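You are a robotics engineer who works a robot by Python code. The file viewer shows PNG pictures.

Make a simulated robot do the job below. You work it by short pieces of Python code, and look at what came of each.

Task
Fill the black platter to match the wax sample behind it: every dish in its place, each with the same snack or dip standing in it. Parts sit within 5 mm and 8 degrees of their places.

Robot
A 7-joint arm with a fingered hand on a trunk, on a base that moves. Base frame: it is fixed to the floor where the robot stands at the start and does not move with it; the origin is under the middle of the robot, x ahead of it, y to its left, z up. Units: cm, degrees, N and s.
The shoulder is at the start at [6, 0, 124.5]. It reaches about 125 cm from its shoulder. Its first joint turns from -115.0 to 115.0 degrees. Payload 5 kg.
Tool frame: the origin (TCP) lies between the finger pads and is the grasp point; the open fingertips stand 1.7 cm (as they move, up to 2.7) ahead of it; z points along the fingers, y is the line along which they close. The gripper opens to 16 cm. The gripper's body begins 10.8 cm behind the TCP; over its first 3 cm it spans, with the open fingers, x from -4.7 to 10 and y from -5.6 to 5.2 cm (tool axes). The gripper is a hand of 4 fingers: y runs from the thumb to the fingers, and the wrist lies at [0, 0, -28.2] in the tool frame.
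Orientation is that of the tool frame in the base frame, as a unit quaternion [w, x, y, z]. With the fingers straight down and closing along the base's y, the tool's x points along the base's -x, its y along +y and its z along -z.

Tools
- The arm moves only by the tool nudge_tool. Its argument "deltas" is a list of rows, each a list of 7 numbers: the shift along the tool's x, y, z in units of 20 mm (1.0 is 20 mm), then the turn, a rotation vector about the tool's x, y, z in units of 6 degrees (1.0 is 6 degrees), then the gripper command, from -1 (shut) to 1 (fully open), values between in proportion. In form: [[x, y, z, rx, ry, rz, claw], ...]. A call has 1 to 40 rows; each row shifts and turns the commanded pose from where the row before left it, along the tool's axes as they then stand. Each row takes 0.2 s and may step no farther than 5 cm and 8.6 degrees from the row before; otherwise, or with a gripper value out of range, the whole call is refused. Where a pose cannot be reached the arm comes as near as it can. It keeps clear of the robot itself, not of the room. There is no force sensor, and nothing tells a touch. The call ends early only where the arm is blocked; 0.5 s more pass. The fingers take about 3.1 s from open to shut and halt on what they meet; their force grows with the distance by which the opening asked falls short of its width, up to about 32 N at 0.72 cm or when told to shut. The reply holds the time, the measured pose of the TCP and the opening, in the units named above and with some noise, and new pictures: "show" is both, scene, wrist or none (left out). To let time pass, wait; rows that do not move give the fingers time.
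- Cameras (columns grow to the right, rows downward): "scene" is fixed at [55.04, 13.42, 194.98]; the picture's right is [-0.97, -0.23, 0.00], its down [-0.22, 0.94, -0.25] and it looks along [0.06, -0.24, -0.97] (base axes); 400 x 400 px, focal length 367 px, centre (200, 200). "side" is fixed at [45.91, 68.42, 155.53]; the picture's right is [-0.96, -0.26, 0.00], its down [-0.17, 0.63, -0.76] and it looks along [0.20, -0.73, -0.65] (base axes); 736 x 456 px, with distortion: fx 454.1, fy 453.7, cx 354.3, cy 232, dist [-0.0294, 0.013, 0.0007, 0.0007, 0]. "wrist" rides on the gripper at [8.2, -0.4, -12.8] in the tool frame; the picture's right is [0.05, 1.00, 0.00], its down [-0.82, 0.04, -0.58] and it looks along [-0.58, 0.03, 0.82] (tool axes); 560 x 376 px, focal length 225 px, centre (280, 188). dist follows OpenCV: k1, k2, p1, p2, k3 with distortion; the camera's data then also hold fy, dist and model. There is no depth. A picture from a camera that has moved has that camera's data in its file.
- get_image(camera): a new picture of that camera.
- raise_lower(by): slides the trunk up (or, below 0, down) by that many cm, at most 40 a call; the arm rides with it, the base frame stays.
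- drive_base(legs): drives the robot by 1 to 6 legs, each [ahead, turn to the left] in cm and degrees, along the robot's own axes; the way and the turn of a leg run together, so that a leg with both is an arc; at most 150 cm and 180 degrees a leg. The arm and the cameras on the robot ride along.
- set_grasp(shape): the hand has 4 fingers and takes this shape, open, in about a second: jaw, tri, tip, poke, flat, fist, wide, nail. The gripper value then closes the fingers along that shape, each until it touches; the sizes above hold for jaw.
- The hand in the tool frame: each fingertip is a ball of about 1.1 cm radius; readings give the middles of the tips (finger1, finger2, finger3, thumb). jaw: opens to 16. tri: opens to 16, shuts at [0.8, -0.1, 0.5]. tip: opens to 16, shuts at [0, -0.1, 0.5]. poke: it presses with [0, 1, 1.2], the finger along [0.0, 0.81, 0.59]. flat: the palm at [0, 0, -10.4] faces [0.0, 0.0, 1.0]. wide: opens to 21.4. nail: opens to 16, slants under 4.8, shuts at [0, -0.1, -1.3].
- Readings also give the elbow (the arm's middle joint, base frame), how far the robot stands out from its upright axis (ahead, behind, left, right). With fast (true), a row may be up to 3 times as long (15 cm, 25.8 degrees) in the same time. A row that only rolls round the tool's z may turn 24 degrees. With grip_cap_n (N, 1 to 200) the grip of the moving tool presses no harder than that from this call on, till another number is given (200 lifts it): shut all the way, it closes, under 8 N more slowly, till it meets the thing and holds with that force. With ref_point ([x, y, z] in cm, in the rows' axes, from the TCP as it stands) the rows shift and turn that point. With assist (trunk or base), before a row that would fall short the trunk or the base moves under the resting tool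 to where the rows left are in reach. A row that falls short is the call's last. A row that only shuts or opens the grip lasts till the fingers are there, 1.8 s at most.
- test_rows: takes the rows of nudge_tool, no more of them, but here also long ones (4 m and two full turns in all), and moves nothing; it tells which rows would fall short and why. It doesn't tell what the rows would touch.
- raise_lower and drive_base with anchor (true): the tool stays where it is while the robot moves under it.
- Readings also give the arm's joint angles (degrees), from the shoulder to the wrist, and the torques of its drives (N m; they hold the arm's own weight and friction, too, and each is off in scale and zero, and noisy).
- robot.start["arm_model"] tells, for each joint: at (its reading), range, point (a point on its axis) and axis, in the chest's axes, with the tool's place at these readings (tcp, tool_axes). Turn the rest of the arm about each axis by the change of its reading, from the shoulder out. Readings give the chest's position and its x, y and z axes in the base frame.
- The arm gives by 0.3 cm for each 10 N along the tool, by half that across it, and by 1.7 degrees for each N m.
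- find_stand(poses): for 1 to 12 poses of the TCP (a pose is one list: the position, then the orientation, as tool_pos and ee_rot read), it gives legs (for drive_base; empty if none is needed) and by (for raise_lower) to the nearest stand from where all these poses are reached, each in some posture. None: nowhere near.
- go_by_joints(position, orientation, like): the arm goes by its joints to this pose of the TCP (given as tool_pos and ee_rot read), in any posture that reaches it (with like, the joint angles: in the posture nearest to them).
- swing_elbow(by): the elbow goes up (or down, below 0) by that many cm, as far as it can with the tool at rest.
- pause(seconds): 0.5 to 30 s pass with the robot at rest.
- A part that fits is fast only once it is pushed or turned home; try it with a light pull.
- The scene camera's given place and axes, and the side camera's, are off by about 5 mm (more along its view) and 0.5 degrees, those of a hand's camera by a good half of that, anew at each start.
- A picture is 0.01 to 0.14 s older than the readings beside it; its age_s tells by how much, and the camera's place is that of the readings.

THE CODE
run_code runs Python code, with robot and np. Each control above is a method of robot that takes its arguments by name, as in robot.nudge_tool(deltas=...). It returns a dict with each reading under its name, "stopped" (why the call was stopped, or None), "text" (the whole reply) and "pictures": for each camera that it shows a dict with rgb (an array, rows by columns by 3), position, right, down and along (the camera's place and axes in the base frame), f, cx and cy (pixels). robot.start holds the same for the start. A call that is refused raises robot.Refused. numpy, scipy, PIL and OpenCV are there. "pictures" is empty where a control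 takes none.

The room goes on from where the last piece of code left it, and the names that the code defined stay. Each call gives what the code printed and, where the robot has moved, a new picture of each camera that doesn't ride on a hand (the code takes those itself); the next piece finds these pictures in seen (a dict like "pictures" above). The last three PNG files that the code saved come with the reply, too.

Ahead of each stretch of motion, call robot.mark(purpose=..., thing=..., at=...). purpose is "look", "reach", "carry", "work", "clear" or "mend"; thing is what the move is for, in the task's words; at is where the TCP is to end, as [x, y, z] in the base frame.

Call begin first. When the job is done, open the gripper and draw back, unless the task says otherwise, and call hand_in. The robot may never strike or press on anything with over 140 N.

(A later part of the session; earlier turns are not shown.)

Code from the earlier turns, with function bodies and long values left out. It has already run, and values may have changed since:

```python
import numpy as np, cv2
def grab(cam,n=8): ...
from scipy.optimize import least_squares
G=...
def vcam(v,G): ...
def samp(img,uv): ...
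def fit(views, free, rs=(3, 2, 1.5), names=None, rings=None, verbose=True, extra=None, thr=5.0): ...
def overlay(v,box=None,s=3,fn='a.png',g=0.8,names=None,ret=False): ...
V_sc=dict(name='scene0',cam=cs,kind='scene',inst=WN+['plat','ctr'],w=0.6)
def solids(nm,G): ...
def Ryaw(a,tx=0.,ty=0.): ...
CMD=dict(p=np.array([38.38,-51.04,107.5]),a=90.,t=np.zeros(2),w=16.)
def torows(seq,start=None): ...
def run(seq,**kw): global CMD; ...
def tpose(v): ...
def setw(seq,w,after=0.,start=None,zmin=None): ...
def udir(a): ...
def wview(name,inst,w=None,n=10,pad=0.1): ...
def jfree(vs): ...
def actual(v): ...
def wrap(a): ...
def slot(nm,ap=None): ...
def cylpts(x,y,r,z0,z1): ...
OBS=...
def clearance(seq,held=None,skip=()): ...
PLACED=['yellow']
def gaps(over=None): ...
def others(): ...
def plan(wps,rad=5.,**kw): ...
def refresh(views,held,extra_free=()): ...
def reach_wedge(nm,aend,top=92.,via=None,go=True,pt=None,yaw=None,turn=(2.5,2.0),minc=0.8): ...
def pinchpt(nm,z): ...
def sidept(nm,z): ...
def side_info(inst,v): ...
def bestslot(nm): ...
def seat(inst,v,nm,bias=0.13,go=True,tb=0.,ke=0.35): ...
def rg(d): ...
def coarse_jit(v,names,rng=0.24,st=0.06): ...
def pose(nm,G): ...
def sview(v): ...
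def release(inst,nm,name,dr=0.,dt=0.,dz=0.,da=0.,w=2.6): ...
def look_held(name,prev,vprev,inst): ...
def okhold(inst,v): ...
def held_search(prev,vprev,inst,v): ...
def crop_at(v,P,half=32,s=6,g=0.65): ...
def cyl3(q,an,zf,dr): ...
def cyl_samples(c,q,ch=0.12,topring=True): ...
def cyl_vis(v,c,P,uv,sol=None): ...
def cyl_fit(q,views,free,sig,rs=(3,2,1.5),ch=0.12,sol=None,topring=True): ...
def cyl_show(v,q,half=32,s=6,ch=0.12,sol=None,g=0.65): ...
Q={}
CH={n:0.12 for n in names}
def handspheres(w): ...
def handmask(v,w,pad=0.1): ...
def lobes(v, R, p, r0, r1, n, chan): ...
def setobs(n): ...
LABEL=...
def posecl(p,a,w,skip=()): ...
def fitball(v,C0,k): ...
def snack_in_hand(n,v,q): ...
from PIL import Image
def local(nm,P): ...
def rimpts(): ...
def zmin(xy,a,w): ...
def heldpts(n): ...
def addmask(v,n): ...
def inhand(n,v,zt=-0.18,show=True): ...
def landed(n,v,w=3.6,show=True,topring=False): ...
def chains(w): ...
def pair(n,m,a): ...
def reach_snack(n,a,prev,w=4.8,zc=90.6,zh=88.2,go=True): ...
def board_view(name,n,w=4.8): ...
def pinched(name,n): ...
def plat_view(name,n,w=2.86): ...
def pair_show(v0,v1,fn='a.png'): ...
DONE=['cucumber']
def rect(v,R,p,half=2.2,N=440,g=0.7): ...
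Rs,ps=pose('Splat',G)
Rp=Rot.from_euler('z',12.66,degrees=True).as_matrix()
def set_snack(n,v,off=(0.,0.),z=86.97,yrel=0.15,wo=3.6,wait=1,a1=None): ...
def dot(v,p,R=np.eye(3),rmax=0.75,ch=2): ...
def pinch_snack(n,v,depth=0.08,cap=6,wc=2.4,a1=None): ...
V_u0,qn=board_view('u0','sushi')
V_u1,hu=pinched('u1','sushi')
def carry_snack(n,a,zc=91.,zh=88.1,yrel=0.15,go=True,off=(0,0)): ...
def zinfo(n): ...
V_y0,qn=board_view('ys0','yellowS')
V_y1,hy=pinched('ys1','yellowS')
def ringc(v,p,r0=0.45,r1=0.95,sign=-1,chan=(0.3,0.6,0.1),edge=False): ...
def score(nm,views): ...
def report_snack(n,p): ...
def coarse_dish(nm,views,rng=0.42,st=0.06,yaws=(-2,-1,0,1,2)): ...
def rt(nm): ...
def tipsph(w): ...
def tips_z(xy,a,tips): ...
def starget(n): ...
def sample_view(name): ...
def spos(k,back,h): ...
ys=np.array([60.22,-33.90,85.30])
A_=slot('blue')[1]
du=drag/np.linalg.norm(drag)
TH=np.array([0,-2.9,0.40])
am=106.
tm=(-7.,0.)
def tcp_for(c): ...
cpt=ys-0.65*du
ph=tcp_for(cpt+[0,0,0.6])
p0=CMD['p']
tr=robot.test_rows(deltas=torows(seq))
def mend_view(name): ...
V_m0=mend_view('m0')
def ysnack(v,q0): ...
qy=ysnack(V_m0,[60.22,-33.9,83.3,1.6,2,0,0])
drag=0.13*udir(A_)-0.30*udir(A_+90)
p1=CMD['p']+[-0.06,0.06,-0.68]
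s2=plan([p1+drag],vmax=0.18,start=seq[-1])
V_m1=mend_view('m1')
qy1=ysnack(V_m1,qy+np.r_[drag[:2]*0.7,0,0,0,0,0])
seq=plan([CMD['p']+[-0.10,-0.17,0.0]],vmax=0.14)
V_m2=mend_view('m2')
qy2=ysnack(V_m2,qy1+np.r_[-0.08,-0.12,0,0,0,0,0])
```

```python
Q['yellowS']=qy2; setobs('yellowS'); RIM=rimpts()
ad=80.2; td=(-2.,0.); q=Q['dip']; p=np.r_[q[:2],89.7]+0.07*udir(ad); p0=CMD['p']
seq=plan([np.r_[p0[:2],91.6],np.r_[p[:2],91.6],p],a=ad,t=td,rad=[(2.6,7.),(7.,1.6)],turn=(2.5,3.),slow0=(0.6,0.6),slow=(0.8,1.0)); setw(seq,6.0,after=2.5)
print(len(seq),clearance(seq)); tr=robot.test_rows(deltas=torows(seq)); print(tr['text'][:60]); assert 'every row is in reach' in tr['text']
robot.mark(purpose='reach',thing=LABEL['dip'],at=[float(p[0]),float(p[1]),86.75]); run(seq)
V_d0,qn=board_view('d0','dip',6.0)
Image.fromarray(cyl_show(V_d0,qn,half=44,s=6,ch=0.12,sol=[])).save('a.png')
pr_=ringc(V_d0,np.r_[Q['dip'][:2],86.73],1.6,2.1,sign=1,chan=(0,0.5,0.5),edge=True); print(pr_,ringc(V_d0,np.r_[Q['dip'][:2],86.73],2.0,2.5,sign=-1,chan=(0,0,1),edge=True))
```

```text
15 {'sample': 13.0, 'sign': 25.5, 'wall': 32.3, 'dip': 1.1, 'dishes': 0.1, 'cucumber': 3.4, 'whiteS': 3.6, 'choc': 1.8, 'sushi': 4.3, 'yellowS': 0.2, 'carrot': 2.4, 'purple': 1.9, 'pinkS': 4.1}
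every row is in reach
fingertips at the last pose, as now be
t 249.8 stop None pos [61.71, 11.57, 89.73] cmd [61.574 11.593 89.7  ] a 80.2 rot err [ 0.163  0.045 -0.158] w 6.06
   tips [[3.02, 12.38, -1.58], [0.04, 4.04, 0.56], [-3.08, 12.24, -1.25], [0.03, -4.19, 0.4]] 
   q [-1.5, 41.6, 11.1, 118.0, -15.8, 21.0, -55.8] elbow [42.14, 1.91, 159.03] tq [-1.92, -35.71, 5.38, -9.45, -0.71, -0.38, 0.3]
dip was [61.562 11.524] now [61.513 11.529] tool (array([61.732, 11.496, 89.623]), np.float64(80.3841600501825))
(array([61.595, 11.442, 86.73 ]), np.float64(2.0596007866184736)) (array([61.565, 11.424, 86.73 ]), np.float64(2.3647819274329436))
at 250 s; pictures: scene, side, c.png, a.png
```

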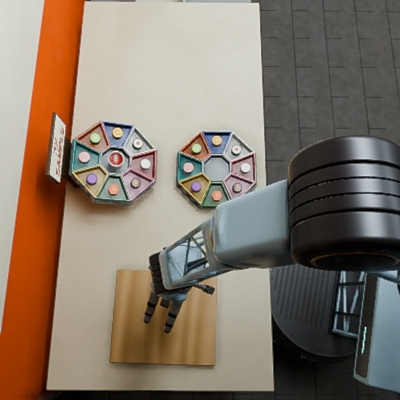

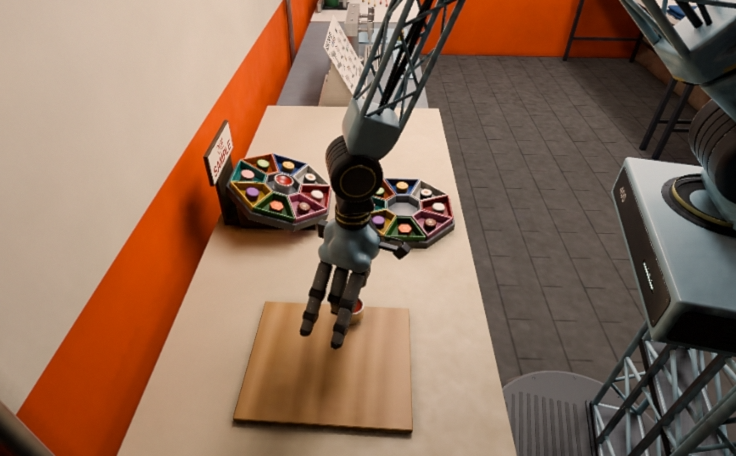

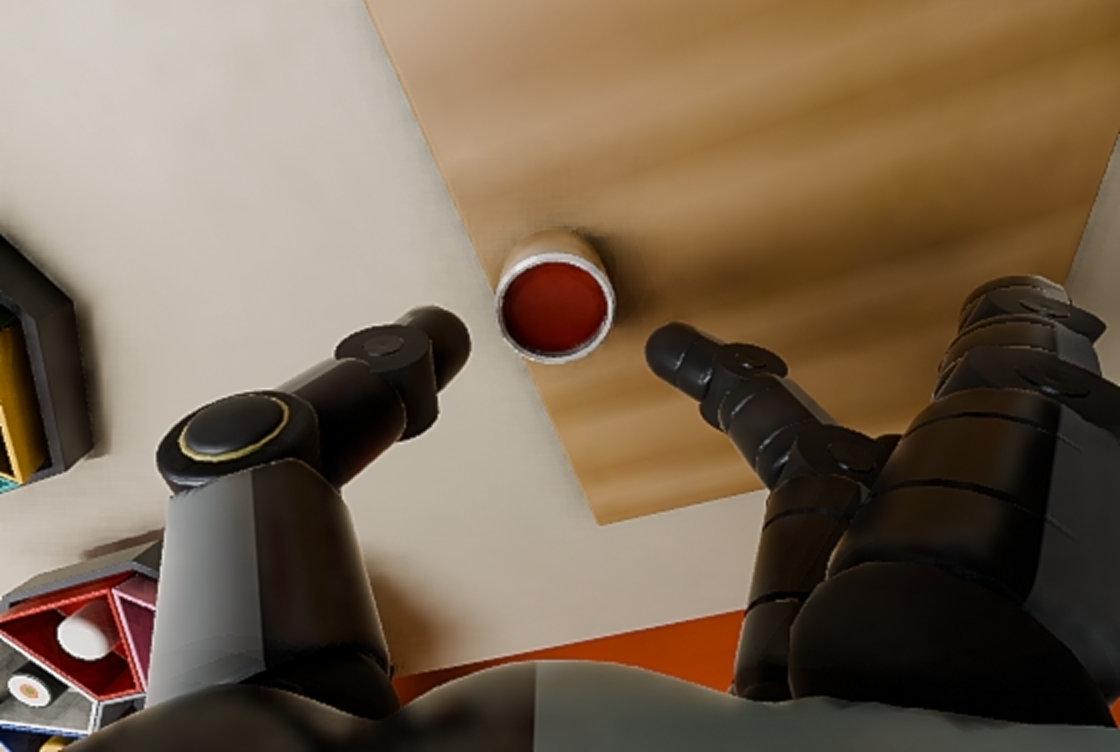

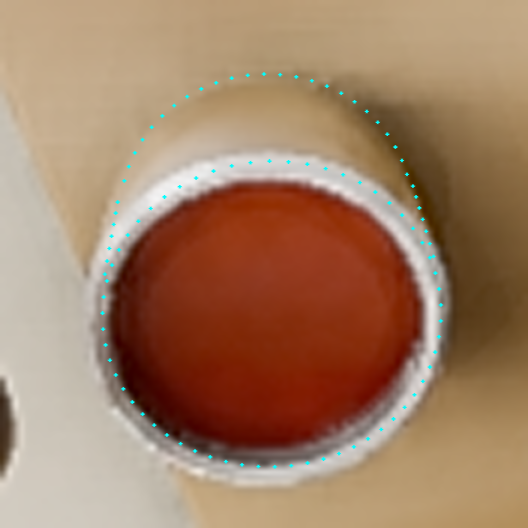

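```python
def rimfit(views,x0,show=True,fix=None):
    x=np.array(x0,float); an=np.linspace(0,2*np.pi,90,endpoint=False); D=np.c_[np.cos(an),np.sin(an),0*an]
    for rr_ in (3,2,1.5):
        M=[]
        for v in views:
            c=vcam(v,G); hm=v.get('hm')
            for j,sg in ((3,1),(4,-1)):
                U=c.proj(x[:3]+x[j]*D); n=c.proj(x[:3]+(x[j]+0.01)*D)-U; t=np.roll(U,-1,0)-np.roll(U,1,0); nn=np.c_[-t[:,1],t[:,0]]; nn*=np.sign((nn*n).sum(1))[:,None]; nn/=np.linalg.norm(nn,axis=1,keepdims=True)
                ok=(U[:,0]>4)&(U[:,0]<556)&(U[:,1]>4)&(U[:,1]<322)
                if v.get('mask') is not None and v['inst']==[]: ok&=~v['mask'][np.clip(U[:,1],0,375).astype(int),np.clip(U[:,0],0,559).astype(int)]
                o=np.arange(-rr_,rr_+.01,0.25); pr=samp(c.img,U[:,None]+nn[:,None]*o[None,:,None])[...,2]; g=sg*(pr[:,4:]-pr[:,:-4]); k=g.argmax(1); w=np.clip(g.max(1)/30,0,1)*ok
                M.append((c,j,U+nn*o[2:-2][k][:,None],nn,w))
        def f(y):
            e=np.concatenate([((c.proj(y[:3]+y[j]*D)-U)*nn).sum(1)*w for c,j,U,nn,w in M]); e=np.sign(e)*0.5*np.sqrt(np.log1p((e/0.5)**2))
            return np.r_[e,[] if fix is None else 100*(y[fix]-np.array(x0)[fix])]
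        x=least_squares(f,x).x
    if show:
        ims=[]
        for v in views:
            c=vcam(v,G); im,(x0_,y0_)=crop_at(v,x[:3],50,3,0.7)
            for j in (3,4):
                for u in c.proj(x[:3]+x[j]*D): cv2.circle(im,(int((u[0]-x0_)*3),int((u[1]-y0_)*3)),1,(0,255,255),-1)
            ims.append(cv2.resize(im,(300,300)))
        Image.fromarray(np.hstack(ims)).save('a.png')
    return x
xd=rimfit([V_d0,V_y0,V_y1,V_u0,V_u1],[61.57,11.45,86.73,2.05,2.37]); print(xd)
xd0=rimfit([V_d0],xd,show=False,fix=[2]); print(xd0)
```

```text
[61.63  11.359 86.66   2.071  2.383]
[61.622 11.435 86.66   2.07   2.391]
at 250 s; pictures: a.png
```

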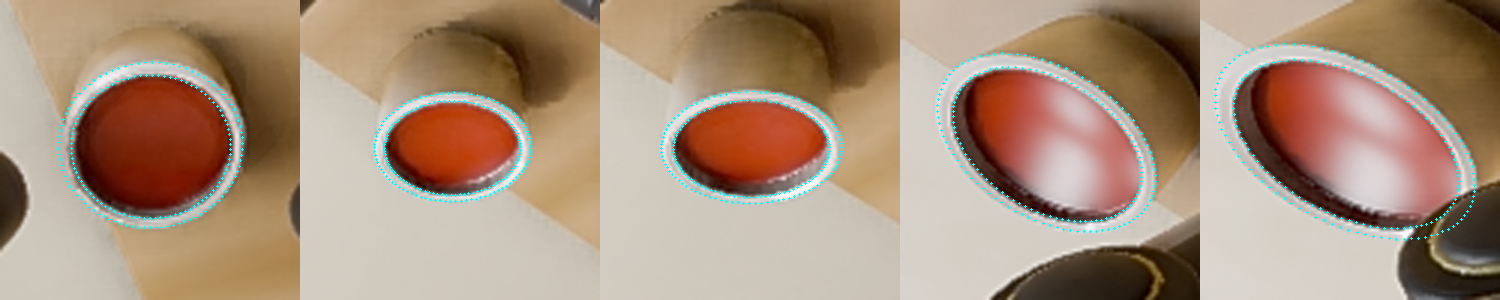

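```python
Q['dip']=np.array([xd0[0],xd0[1]-0.02,83.26,2.39,3.40,0,0]); setobs('dip')
pinch_snack('dip',V_d0,depth=-0.03,wc=3.9)
V_d1=wview('d1',[],4.5,pad=-0.1); xd1=rimfit([V_d1],xd0,fix=[2]); Rt,pt=tpose(V_d1); hd=Rt.T@(xd1[:3]-pt); print(xd1,pt,hd)
Image.fromarray(cv2.resize(np.clip(V_d1['cam'].img,0,255).astype(np.uint8),None,fx=2,fy=2,interpolation=cv2.INTER_CUBIC)).save('c.png')
```

```text
target [61.634 11.484 86.69 ] err now [ 0.158 -0.097 -0.077]
t 252.6 stop None pos [61.87, 11.52, 86.68] cmd [61.562 11.528 86.744] a 80.2 rot err [ 0.163  0.045 -0.158] w 4.35
   tips [[2.95, 10.33, 0.05], [0.06, 3.17, 0.54], [-2.98, 10.6, -0.11], [0.06, -3.48, 0.43]] 
   q [-2.6, 44.7, 9.8, 117.4, -16.6, 18.4, -55.1] elbow [44.08, 2.54, 156.94] tq [-3.84, -36.39, 5.72, -7.63, -0.68, -0.39, 0.18]
[61.699 11.461 86.66   2.075  2.393] [61.806 11.479 86.636] [ 0.103 -0.034 -0.025]
at 253 s; pictures: scene, side, a.png, c.png
```

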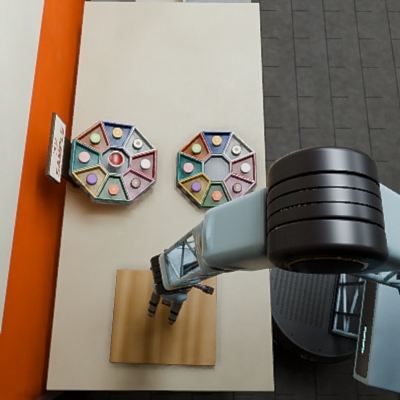

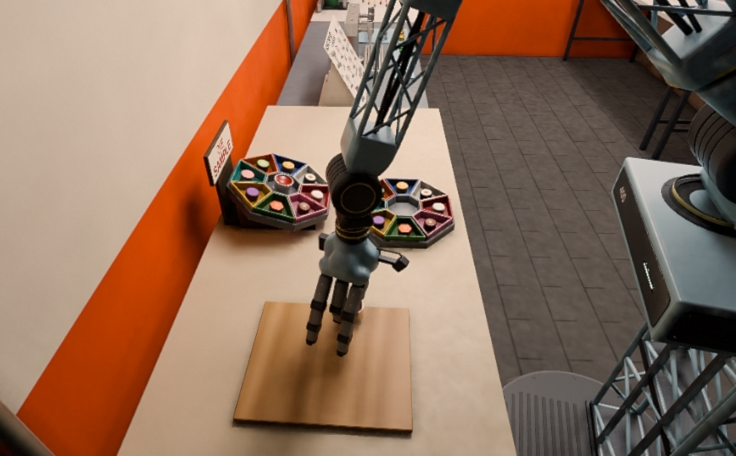

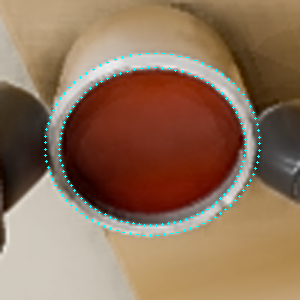

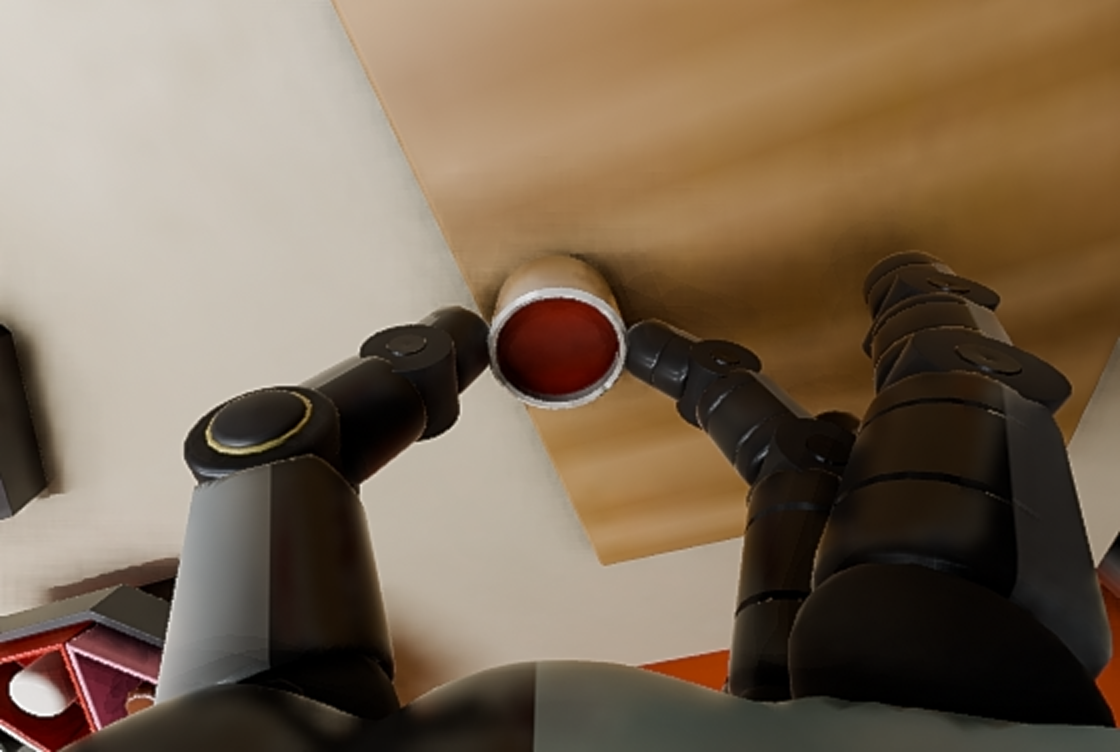

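```python
T=starget('dip'); p=T+0.08*udir(ad)-Ryaw(ad)@[hd[0],hd[1],0]; p[2]=88.5; p0=CMD['p']
seq=plan([np.r_[p0[:2],91.3],np.r_[p[:2],91.3],p],rad=[(3.0,7.),(4.5,2.2)],vmax=3.4,acc=0.75,slow0=(0.8,0.7),slow=(1.,0.8))
cl=clearance(seq,held=cylpts(0,0,2.39,0,3.4),skip=('dip','dishes')); print(len(seq),cl)
mn=9
for s0,s1 in zip(seq[:-1],seq[1:]):
    for u in np.linspace(0,1,6):
        c_=s0['p']+(s1['p']-s0['p'])*u; mn=min(mn,np.hypot(np.maximum(np.linalg.norm(RIM[:,:2]-c_[:2],axis=1)-2.39,0),max(c_[2]-3.4-85.4,0)).min())
print('cup to rims',mn); assert mn>1.0 and min(cl.values())>1
tr=robot.test_rows(deltas=torows(seq)); assert 'every row is in reach' in tr['text']
robot.mark(purpose='carry',thing=LABEL['dip'],at=[float(p[0]),float(p[1]),87.2]); run(seq); OBS.pop('dip')
V_d2=plat_view('d2','dip',4.5); refresh([V_m2,V_d2],[]); print(' '.join(rt(k) for k in PLACED),'ctr',G['ctrP'][:2]-G['plat'][:2])
Rt,pt=tpose(V_d2); x2=rimfit([V_d2],np.r_[pt+Rt@hd,2.075,2.393],fix=[2]); hd2=Rt.T@(x2[:3]-pt); print(x2,hd2)
ims=[cv2.resize(np.clip(v['cam'].img[115:215,228:328],0,255).astype(np.uint8),None,fx=4,fy=4,interpolation=cv2.INTER_CUBIC) for v in (V_d1,V_d2)]
for im in ims:
    for k in range(0,400,50): im[k,::4]=(0,255,255); im[::4,k]=(0,255,255)
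Image.fromarray(np.hstack(ims)).save('b.png')
```

```text
18 {'sample': 10.8, 'sign': 25.5, 'wall': 32.3, 'cucumber': 4.7, 'whiteS': 5.1, 'choc': 4.1, 'sushi': 2.8, 'yellowS': 2.8, 'carrot': 1.9, 'purple': 1.9, 'pinkS': 4.3}
cup to rims 1.55601990966571
t 256.6 stop None pos [58.06, -25.3, 88.51] cmd [ 58.11  -25.146  88.5  ] a 80.2 rot err [ 0.163  0.045 -0.158] w 4.35
   tips [[2.97, 9.38, 0.42], [0.06, 3.17, 0.54], [-2.94, 9.53, 0.34], [0.06, -3.48, 0.43]] 
   q [39.6, 44.4, 15.7, 115.4, -23.1, 23.6, -87.2] elbow [35.64, -23.11, 157.27] tq [-3.46, -37.33, 7.2, -9.21, -0.69, -0.24, 0.36]
d2 1735 med|e| 0.17; 
jit [ 0.075  0.035  0.016 -0.013  0.001 -0.066] tool (array([ 58.121, -25.249,  88.445]), np.float64(80.45308618379494))
m2 1629 med|e| 0.15; d2 1732 med|e| 0.16; 
shifts {'yellowP': [-0.02, -0.02, 0.09], 'greenP': [-0.01, -0.03, -0.29]}
yel(-0.17,-0.16,-0.1) tea(-0.10,-0.22,-0.2) ora(+0.14,-0.09,+0.9) whi(+0.15,+0.06,+0.1) blu(+0.20,-0.12,+0.1) red(+0.03,+0.26,+0.3) pin(-0.17,+0.29,+1.5) gre(+0.18,-0.15,+0.2) ctr [-0.023 -0.113]
[ 58.007 -25.268  88.461   2.074   2.392] [ 0.102 -0.033 -0.025]
at 257 s; pictures: scene, side, c.png, a.png, b.png
```

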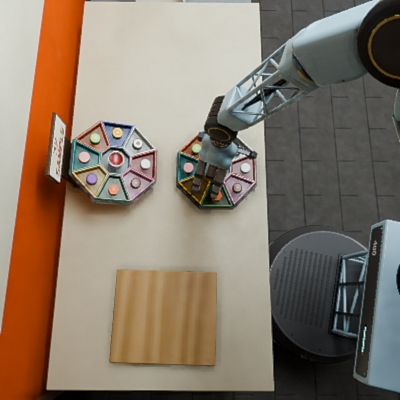

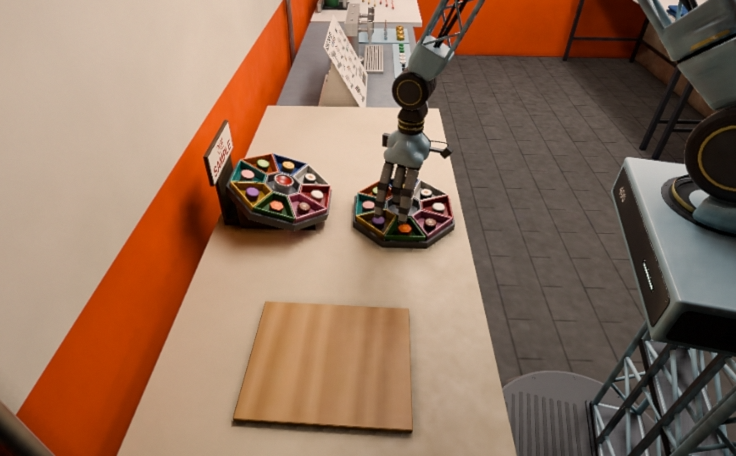

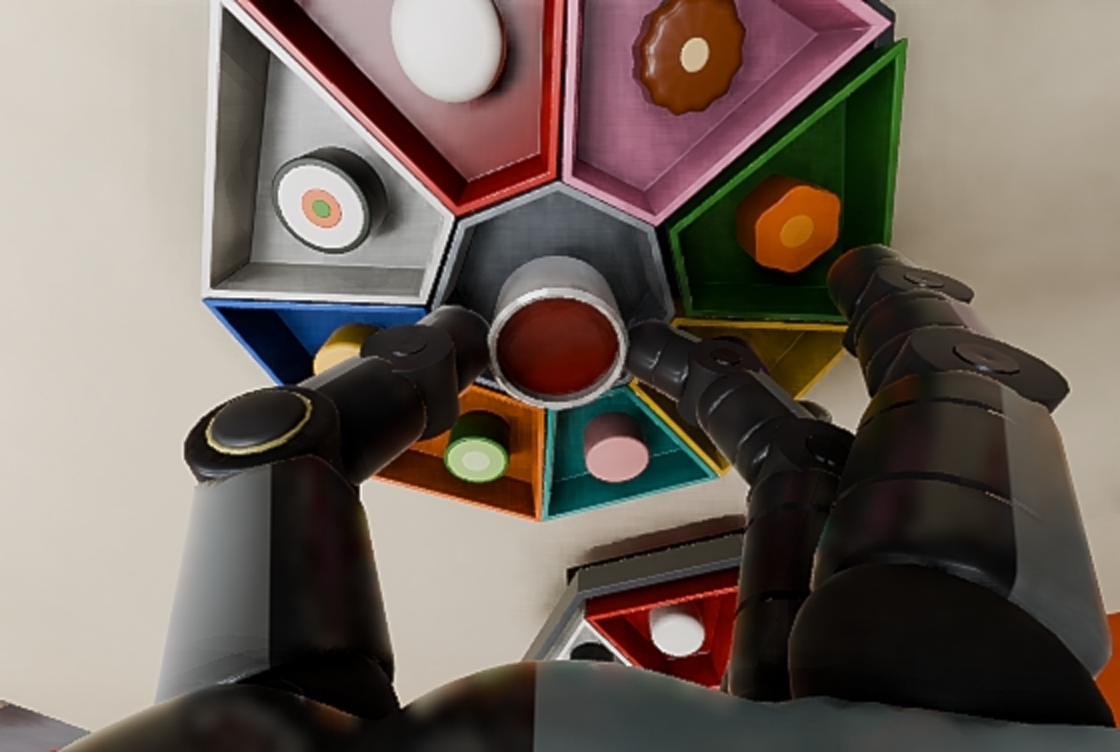

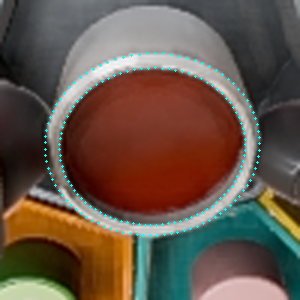

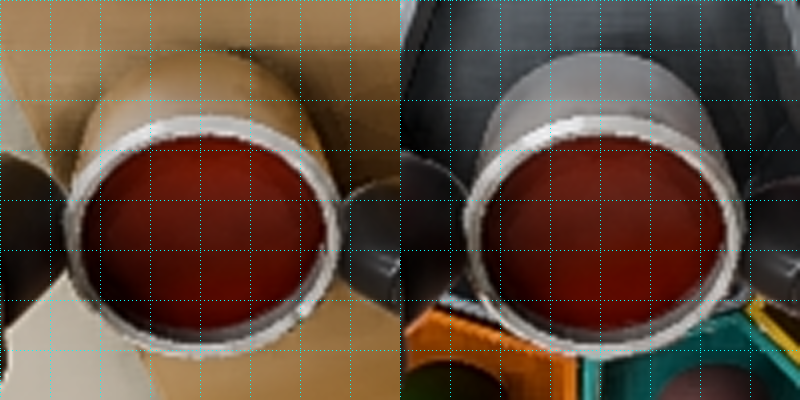

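```python
set_snack('dip',V_d2,off=(hd2[0],hd2[1]),z=87.18,yrel=0.08,wo=5.2)
V_d3=plat_view('d3','dip',5.2); refresh([V_d3],[]); print(' '.join(rt(k) for k in PLACED),'ctr',G['ctrP'][:2]-G['plat'][:2])
x3=rimfit([V_d3],np.r_[starget('dip')[:2],86.70,2.075,2.393],fix=[2]); print(x3); report_snack('dip',x3); Rt,pt=tpose(V_d3); print(Rt.T@(x3[:3]-pt))
```

```text
target [ 58.104 -25.149  87.18 ] err [ 0.003 -0.105 -0.063]
t 258.9 stop None pos [58.08, -25.19, 87.09] cmd [ 58.103 -25.107  87.205] a 80.2 rot err [ 0.163  0.045 -0.158] w 5.18
   tips [[2.97, 9.8, 0.13], [-0.08, 3.59, 0.6], [-3.0, 9.93, 0.26], [0.02, -3.79, 0.38]] 
   q [39.0, 45.7, 14.9, 115.1, -23.6, 22.4, -86.7] elbow [36.8, -22.85, 156.18] tq [-2.34, -36.75, 5.4, -8.96, -0.75, -0.13, 0.27]
d3 1814 med|e| 0.17; 
jit [-0.013 -0.001 -0.046 -0.001 -0.027  0.014] tool (array([ 58.105, -25.207,  87.072]), np.float64(80.44825467093162))
d3 1815 med|e| 0.15; 
shifts {'ctrP': [-0.04, 0.05, -0.61], 'tealP': [0.03, -0.02, 0.06], 'orangeP': [0.04, -0.01, -0.11], 'blueP': [0.03, -0.01, 0.02], 'redP': [0.02, 0.02, -0.25], 'greenP': [0.02, -0.01, 0.01]}
yel(-0.17,-0.18,-0.1) tea(-0.07,-0.25,-0.2) ora(+0.19,-0.08,+0.8) whi(+0.16,+0.08,+0.2) blu(+0.21,-0.09,+0.1) red(+0.01,+0.25,+0.0) pin(-0.19,+0.28,+1.4) gre(+0.17,-0.17,+0.2) ctr [-0.059 -0.059]
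[ 58.047 -25.397  86.7     2.073   2.398]
dip vs platter [ 0.05 -0.21] vs dish [ 0.11 -0.15]
[ 0.041 -0.206  0.375]
at 259 s; pictures: scene, side, c.png, a.png
```

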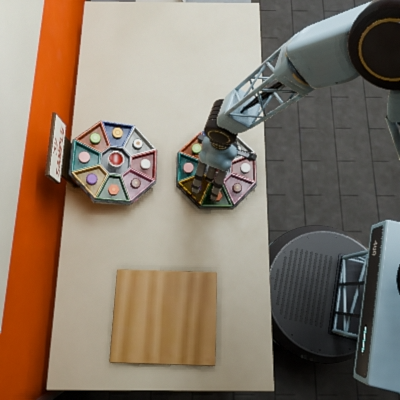

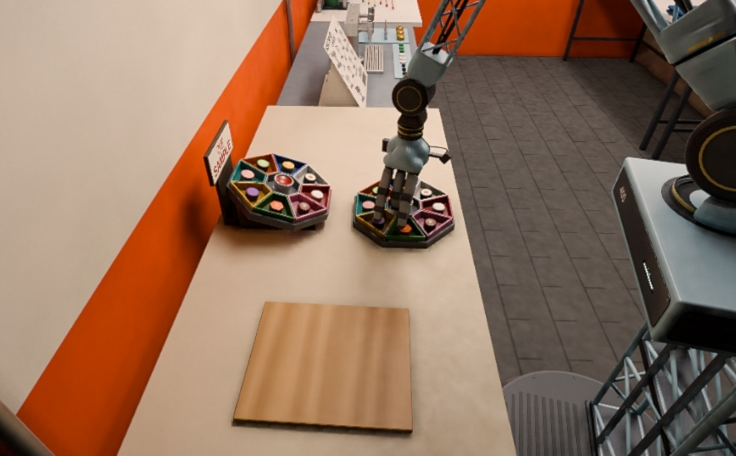

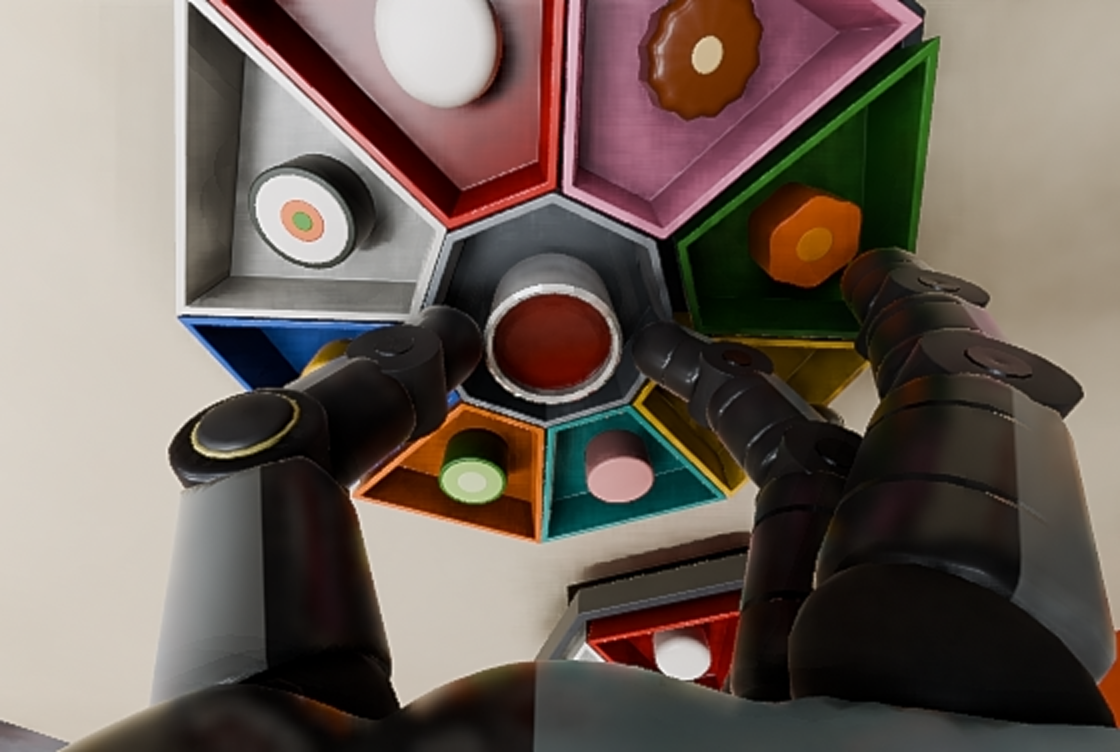

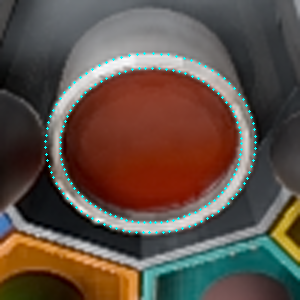

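```python
print(robot.start['tool_pos'],robot.start['ee_rot'])
Q['dip']=np.array([x3[0],x3[1],83.30,2.39,3.4,0,0]); setobs('dip'); DONE.append('dip')
p0=CMD['p']; pa=p0-0.2*udir(ad)+[0,0,0.3]; pb=pa+[0,0,4.2]; pe=np.array([53.0,-24.2,95.5])
s1=[dict(CMD,p=pa)]
s2=plan([pb,pe],start=s1[-1],t=(0,0),rad=[(2.0,3.5)],turn=(3,0),slow0=(0.5,0.55),vmax=2.6)
for s_ in s2: s_['w']=float(np.interp(s_['p'][2]-p0[2],[0.3,0.8,3.5],[5.2,6.2,16.]))
seq=s1+s2; print(len(seq),[(np.round(s_['p'][2],1),round(s_['w'],1)) for s_ in seq]); print(clearance(seq[1:],skip=('dip',)))
tr=robot.test_rows(deltas=torows(seq)); assert 'every row is in reach' in tr['text']
robot.mark(purpose='clear',thing=LABEL['dip'],at=[float(x) for x in pe]); run(seq)
Wf=grab('wrist',10)
Image.fromarray(cv2.resize(Wf['rgb'],None,fx=2.5,fy=2.5,interpolation=cv2.INTER_CUBIC)).save('c.png')
```

```text
[38.29, -51.09, 107.49] [0.0, 0.0, 1.0, -0.001]
8 [(np.float64(87.5), 5.2), (np.float64(88.0), 6.1), (np.float64(88.9), 9.6), (np.float64(90.9), 16.0), (np.float64(92.7), 16.0), (np.float64(94.2), 16.0), (np.float64(95.1), 16.0), (np.float64(95.5), 16.0)]
{'sample': 10.7, 'sign': 35.3, 'wall': 43.8, 'dishes': 0.3, 'cucumber': 4.9, 'whiteS': 5.1, 'choc': 4.8, 'sushi': 1.2, 'yellowS': 1.2, 'carrot': 1.0, 'purple': 1.0, 'pinkS': 4.6}
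t 261.1 stop None pos [53.02, -24.16, 95.76] cmd [ 53.  -24.2  95.5] a 80.2 rot err [-0.104  0.124 -0.158] w 13.75
   tips [[3.01, 12.3, -1.35], [0.01, 8.24, 0.6], [-3.02, 12.47, -1.51], [-0.01, -8.31, 0.39]] 
   q [41.9, 33.7, 17.3, 123.9, -22.4, 25.4, -87.2] elbow [29.98, -19.97, 163.63] tq [-2.54, -30.71, 6.18, -9.12, -0.56, -0.04, 0.19]
at 261 s; pictures: scene, side, c.png
```

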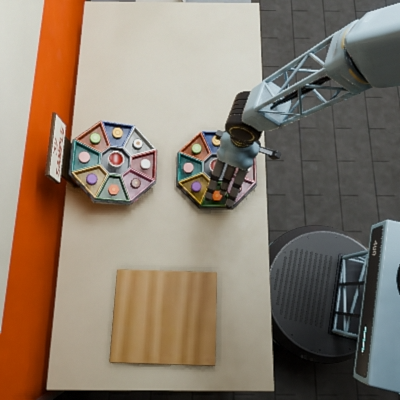

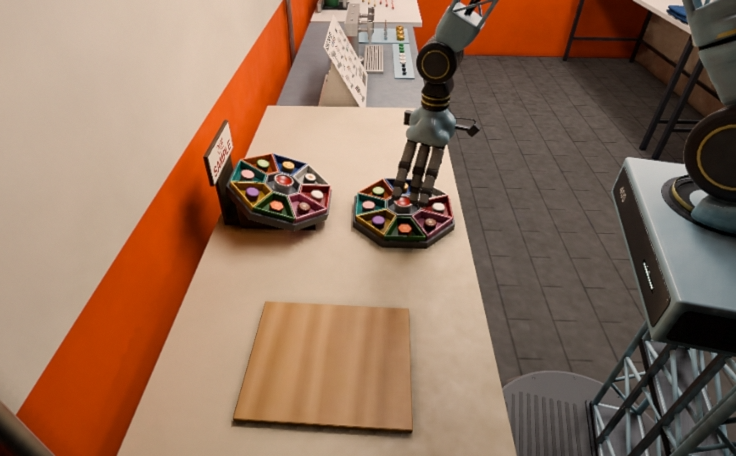

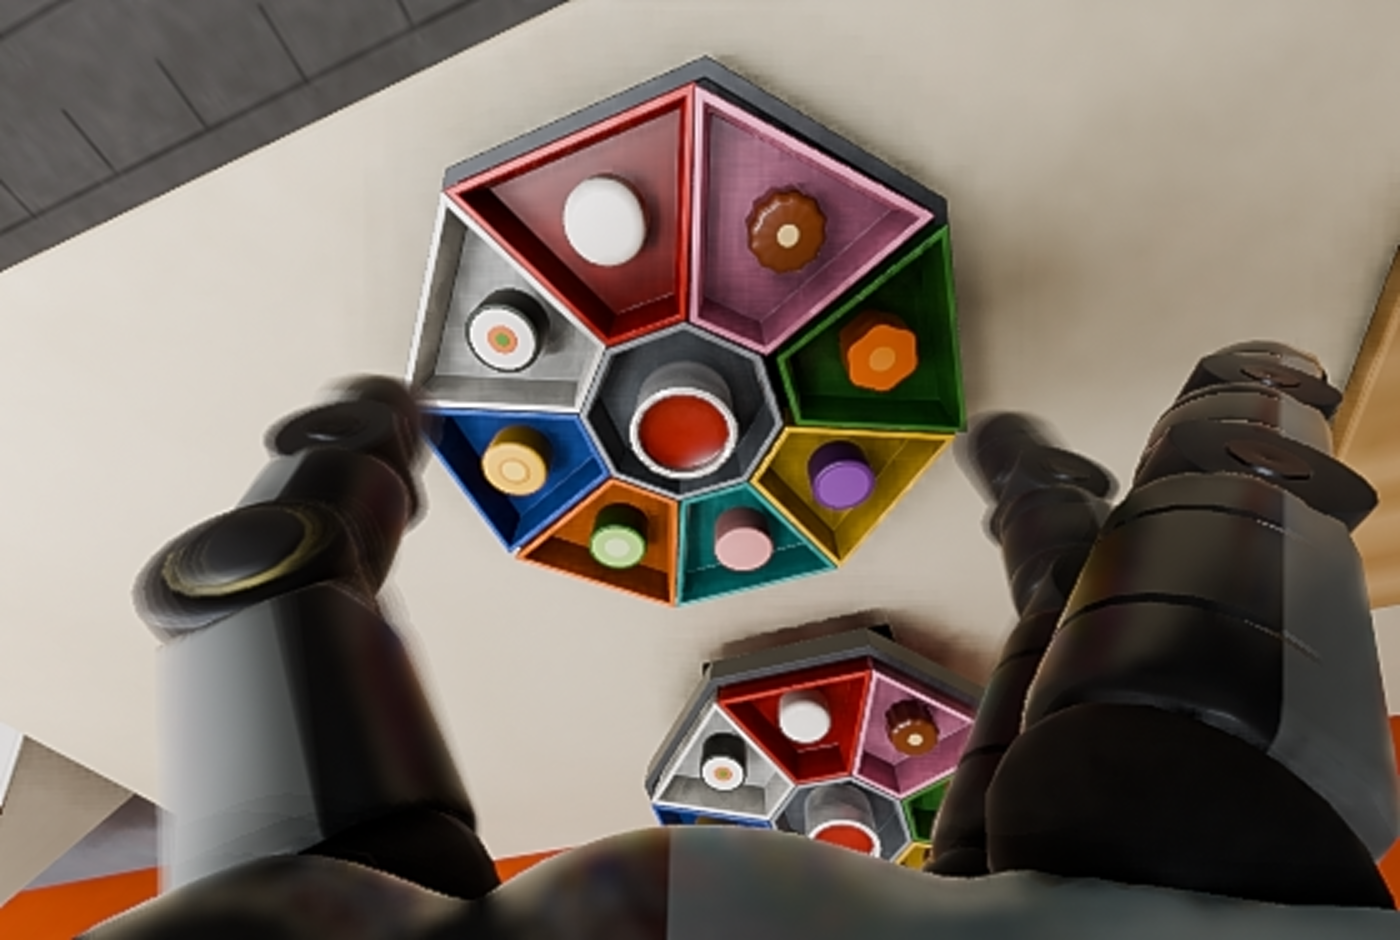

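```python
V_f=wview('f0',others(),16.,n=12); v=V_f; c=vcam(v,G); m=v['mask'].astype(np.uint8)
for k in DONE: q=Q[k]; cv2.fillConvexPoly(m,cv2.convexHull(np.clip(c.proj(cylpts(q[0],q[1],q[3]+0.25,q[2],q[2]+q[4]+0.1)),-2000,2000).astype(np.int32)),1)
v['mask']=m>0; coarse_jit(v,others()); fit([v],jfree([v]),names=others()); print(G[v['jit']],actual(v))
refresh([V_f,V_d3],[]); refresh([V_f,V_d3],[])
for nm in PLACED:
    o,a=slot(nm,9.0); d=G[nm+'P']; cc=np.r_[d[:2],0]-3.13*udir(d[2]); e=cc-o; o2,_=slot(nm,12.13); e2=np.r_[d[:2],0]-o2
    print('%-7s middle dr %+.2f dt %+.2f |%.2f|  outer edge |%.2f|  yaw %+.1f'%(nm,e@udir(a),e@udir(a+90),np.linalg.norm(e),np.linalg.norm(e2),wrap(d[2]-a)))
print('ctr',G['ctrP'][:2]-G['plat'][:2],(G['ctrP'][2]-G['plat'][2]+22.5)%45-22.5)
vv=dict(v,mask=handmask(v,16.,0.05)); sol=sum([solids(k,G) for k in others()],[])
P={}
P['cucumber']=ringc(v,np.r_[Q['cucumber'][:2],85.36],0.4,1.0,sign=-1,chan=(0,0,1),edge=True)[0]
P['yellowS']=ringc(v,np.r_[Q['yellowS'][:2],85.35])[0]
P['sushi']=ringc(v,[53.17,-32.63,85.38],0.4,0.95,sign=1,chan=(0,0,1),edge=True)[0]
P['choc']=ringc(v,[50.34,-20.25,85.32],0.25,0.7,sign=-1,chan=(0,0,1),edge=True)[0]
P['carrot']=ringc(v,np.r_[Q['carrot'][:2],85.33],0.35,0.9,sign=-1,chan=(0,1,0),edge=True)[0]
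for n in ('whiteS','purple','pinkS'): P[n]=cyl_fit(np.array(Q[n],float),[vv],[0,1],[0.4,0.4],ch=CH[n],sol=sol,topring=False)
P['dip']=rimfit([vv],np.r_[Q['dip'][:2],86.70,2.075,2.393],show=False,fix=[2])
for n in P: report_snack(n,P[n])
SAVE={k:G[k].copy() for k in others()}
ks=others()[1:]
fit([V_f,V_d3,V_m2],[(k,[0,1],0.15) for k in ks]+[(k,[2],1.5) for k in ks]+[(k,[3],0.2) for k in ks]+[(k,[4,5],2.) for k in ks]+jfree([V_f,V_d3,V_m2]),rs=(1.5,1.2))
print({k:np.round(G[k][3:],2).tolist() for k in ks})
for k in SAVE: G[k][:]=SAVE[k]
fit([V_f],jfree([V_f]),names=others())
overlay(V_f,box=(150,10,400,255),s=4,fn='a.png')
Image.fromarray(np.hstack([rect(V_f,Rp,np.r_[G['plat'][:2],85.35],half=14.5,N=800,g=0.8),rect(V_sc,Rs,ps+Rs[:,2]*0+ (spos('red',3.13,2.0)[0]+spos('teal',3.13,2.0)[0])/2-ps,half=14.5,N=800,g=0.9)])).save('b.png')
```

```text
f0 1742 med|e| 0.13; 
[ 0.035 -0.017 -0.012 -0.027  0.018  0.004] (array([ 52.998, -24.111,  95.603]), np.float64(80.37304010179191))
f0 1707 med|e| 0.13; d3 1816 med|e| 0.15; 
shifts {'ctrP': [-0.02, 0.11, -0.05]}
f0 1707 med|e| 0.13; d3 1818 med|e| 0.15; 
shifts {}
yellow  middle dr -0.12 dt -0.16 |0.20|  outer edge |0.21|  yaw -0.1
teal    middle dr -0.03 dt -0.24 |0.24|  outer edge |0.25|  yaw -0.2
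orange  middle dr +0.23 dt -0.14 |0.27|  outer edge |0.25|  yaw +0.9
white   middle dr +0.21 dt +0.07 |0.23|  outer edge |0.23|  yaw +0.2
blue    middle dr +0.25 dt -0.10 |0.27|  outer edge |0.27|  yaw +0.2
red     middle dr +0.07 dt +0.25 |0.26|  outer edge |0.27|  yaw +0.1
pink    middle dr -0.13 dt +0.21 |0.24|  outer edge |0.31|  yaw +1.4
green   middle dr +0.22 dt -0.18 |0.28|  outer edge |0.27|  yaw +0.3
ctr [-0.085  0.055] 0.7857695395874487
cucumber  [ 65.68 -30.17] platter dr,dt [ 0.16 -0.09] |0.18|  dish dr,dt [-0.07  0.05] |0.08|
yellowS   [ 59.99 -34.25] platter dr,dt [ 0.28 -0.04] |0.28|  dish dr,dt [0.02 0.06] |0.06|
sushi     [ 53.17 -32.62] platter dr,dt [-0.13 -0.1 ] |0.17|  dish dr,dt [-0.35 -0.17] |0.39|
choc      [ 50.36 -20.29] platter dr,dt [ 0.07 -0.05] |0.09|  dish dr,dt [ 0.19 -0.26] |0.32|
carrot    [ 56.01 -16.3 ] platter dr,dt [ 0.1  -0.01] |0.10|  dish dr,dt [-0.12  0.17] |0.20|
whiteS    [ 49.22 -27.41] platter dr,dt [0.05 0.24] |0.25|  dish dr,dt [-0.02 -0.01] |0.02|
purple    [ 62.88 -17.78] platter dr,dt [-0.14 -0.16] |0.21|  dish dr,dt [-0.01  0.  ] |0.01|
pinkS     [ 66.79 -23.2 ] platter dr,dt [0.01 0.01] |0.02|  dish dr,dt [0.04 0.25] |0.25|
dip vs platter [ 0.06 -0.21] vs dish [ 0.14 -0.26]
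f0 1706 med|e| 0.12; d3 1796 med|e| 0.13; m2 1544 med|e| 0.13; 
{'ctrP': [-0.01, 0.04, -0.31], 'yellowP': [-0.04, 0.0, 0.21], 'tealP': [-0.01, -0.23, 0.32], 'orangeP': [-0.04, 0.13, 0.29], 'whiteP': [-0.06, 0.14, 0.78], 'blueP': [-0.05, 0.22, 0.7], 'redP': [-0.07, -0.58, 0.55], 'pinkP': [-0.03, -0.32, 0.32], 'greenP': [-0.03, -0.16, 0.32]}
f0 1741 med|e| 0.13;
at 261 s; pictures: a.png, b.png
```

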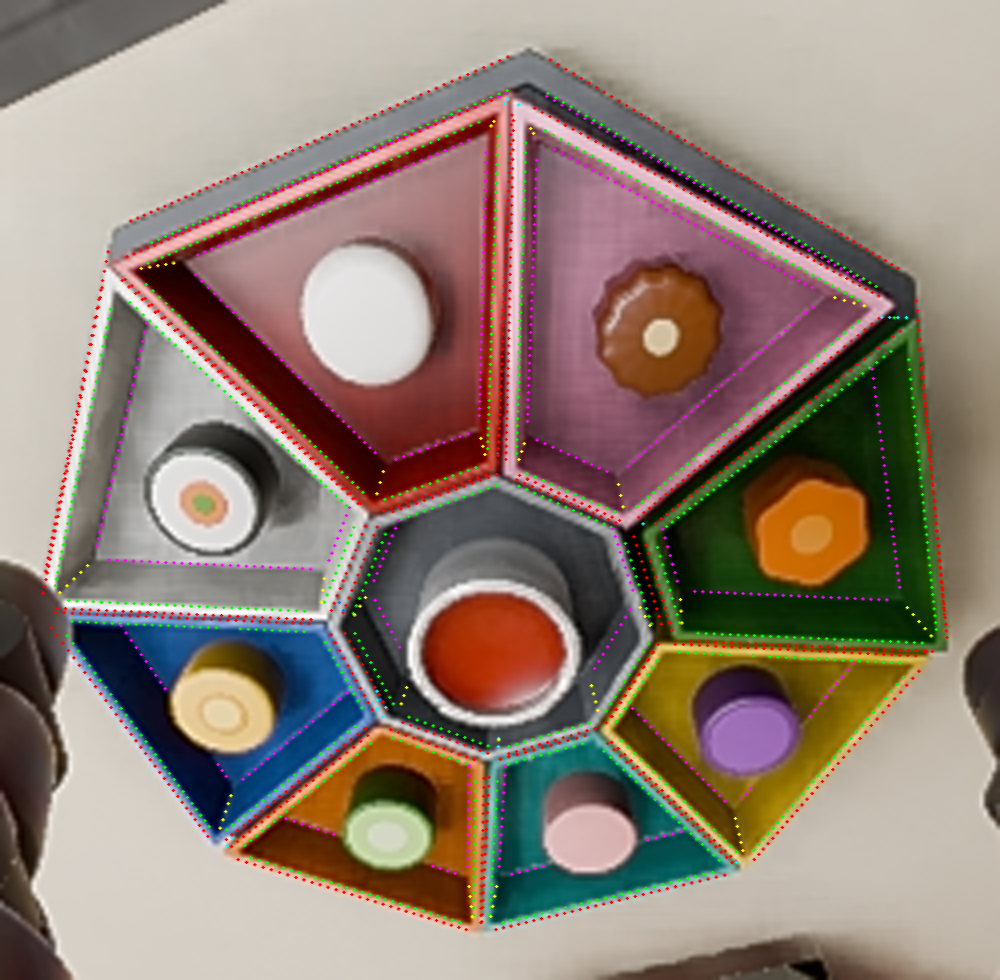

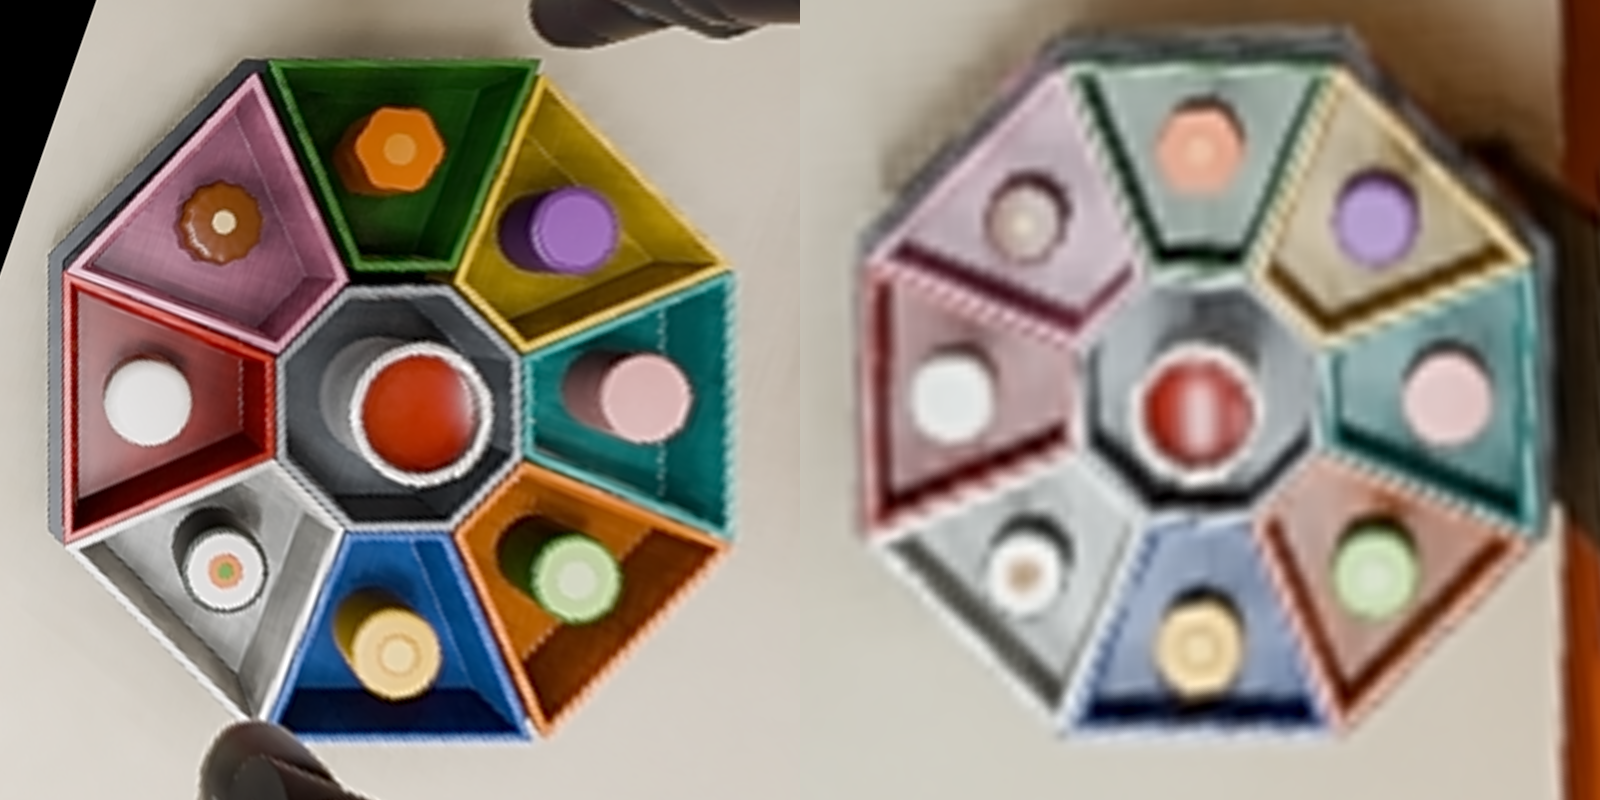

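```python
coarse_dish('ctrP',[V_f,V_d3],rng=0.42,yaws=(-1,0,1)); refresh([V_f,V_d3],[])
print('ctr',G['ctrP'][:2]-G['plat'][:2],(G['ctrP'][2]-G['plat'][2]+22.5)%45-22.5); report_snack('dip',P['dip']); print(' '.join(rt(k) for k in PLACED)); print({k:round(float(x),2) for k,x in gaps().items() if 'ctr' in k})
overlay(V_f,box=(220,115,330,210),s=8,fn='a.png')
assert np.linalg.norm(G['ctrP'][:2]-G['plat'][:2])<0.4
pe=np.array([42.,-44.,107.]); seq=plan([pe],vmax=3.6,acc=1.0); tr=robot.test_rows(deltas=torows(seq)); print(tr['text'][:40],clearance(seq)); assert 'every row is in reach' in tr['text']
robot.mark(purpose='clear',thing='platter',at=[float(x) for x in pe]); run(seq)
s=grab('scene',8); d=grab('side',8)
Image.fromarray(cv2.resize(s['rgb'][95:235,35:285],None,fx=5,fy=5,interpolation=cv2.INTER_CUBIC)).save('b.png')
Image.fromarray(cv2.resize(d['rgb'][110:270,190:490],None,fx=4,fy=4,interpolation=cv2.INTER_CUBIC)).save('c.png')
```

```text
ctrP N 239 score 6.98 -> 8.83 0 [ 0.06 -0.42]
f0 1744 med|e| 0.13; d3 1861 med|e| 0.14; 
shifts {'ctrP': [0.03, 0.05, 0.01]}
ctr [ 0.002 -0.32 ] 0.7974848858734305
dip vs platter [ 0.06 -0.21] vs dish [0.05 0.11]
yel(-0.17,-0.17,-0.2) tea(-0.08,-0.25,-0.2) ora(+0.17,-0.09,+0.8) whi(+0.16,+0.08,+0.2) blu(+0.20,-0.10,+0.2) red(+0.02,+0.26,+0.1) pin(-0.18,+0.28,+1.4) gre(+0.17,-0.16,+0.3)
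{'yellow-ctr': 0.22, 'teal-ctr': 0.11, 'orange-ctr': 0.15, 'white-ctr': 0.02, 'blue-ctr': 0.02, 'red-ctr': 0.08, 'pink-ctr': 0.13, 'green-ctr': 0.61}
every row is in reach
fingertips at the  {'sample': 16.8, 'sign': 40.2, 'wall': 48.7, 'dishes': 8.5, 'cucumber': 11.4, 'whiteS': 8.6, 'choc': 8.7, 'sushi': 8.6, 'yellowS': 8.6, 'carrot': 8.7, 'purple': 8.7, 'pinkS': 9.0, 'dip': 7.2}
t 264.0 stop None pos [42.13, -44.17, 107.16] cmd [ 42. -44. 107.] a 80.2 rot err [-0.219  0.134 -0.158] w 15.97
   tips [[3.01, 12.3, -1.35], [0.0, 9.02, 0.68], [-3.02, 12.47, -1.51], [-0.04, -9.36, 0.42]] 
   q [68.9, 25.8, 22.1, 116.3, -14.5, 40.6, -118.1] elbow [16.65, -23.01, 167.45] tq [-2.15, -29.46, 7.2, -13.0, -0.56, 0.09, 0.27]
at 264 s; pictures: scene, side, a.png, b.png, c.png
```

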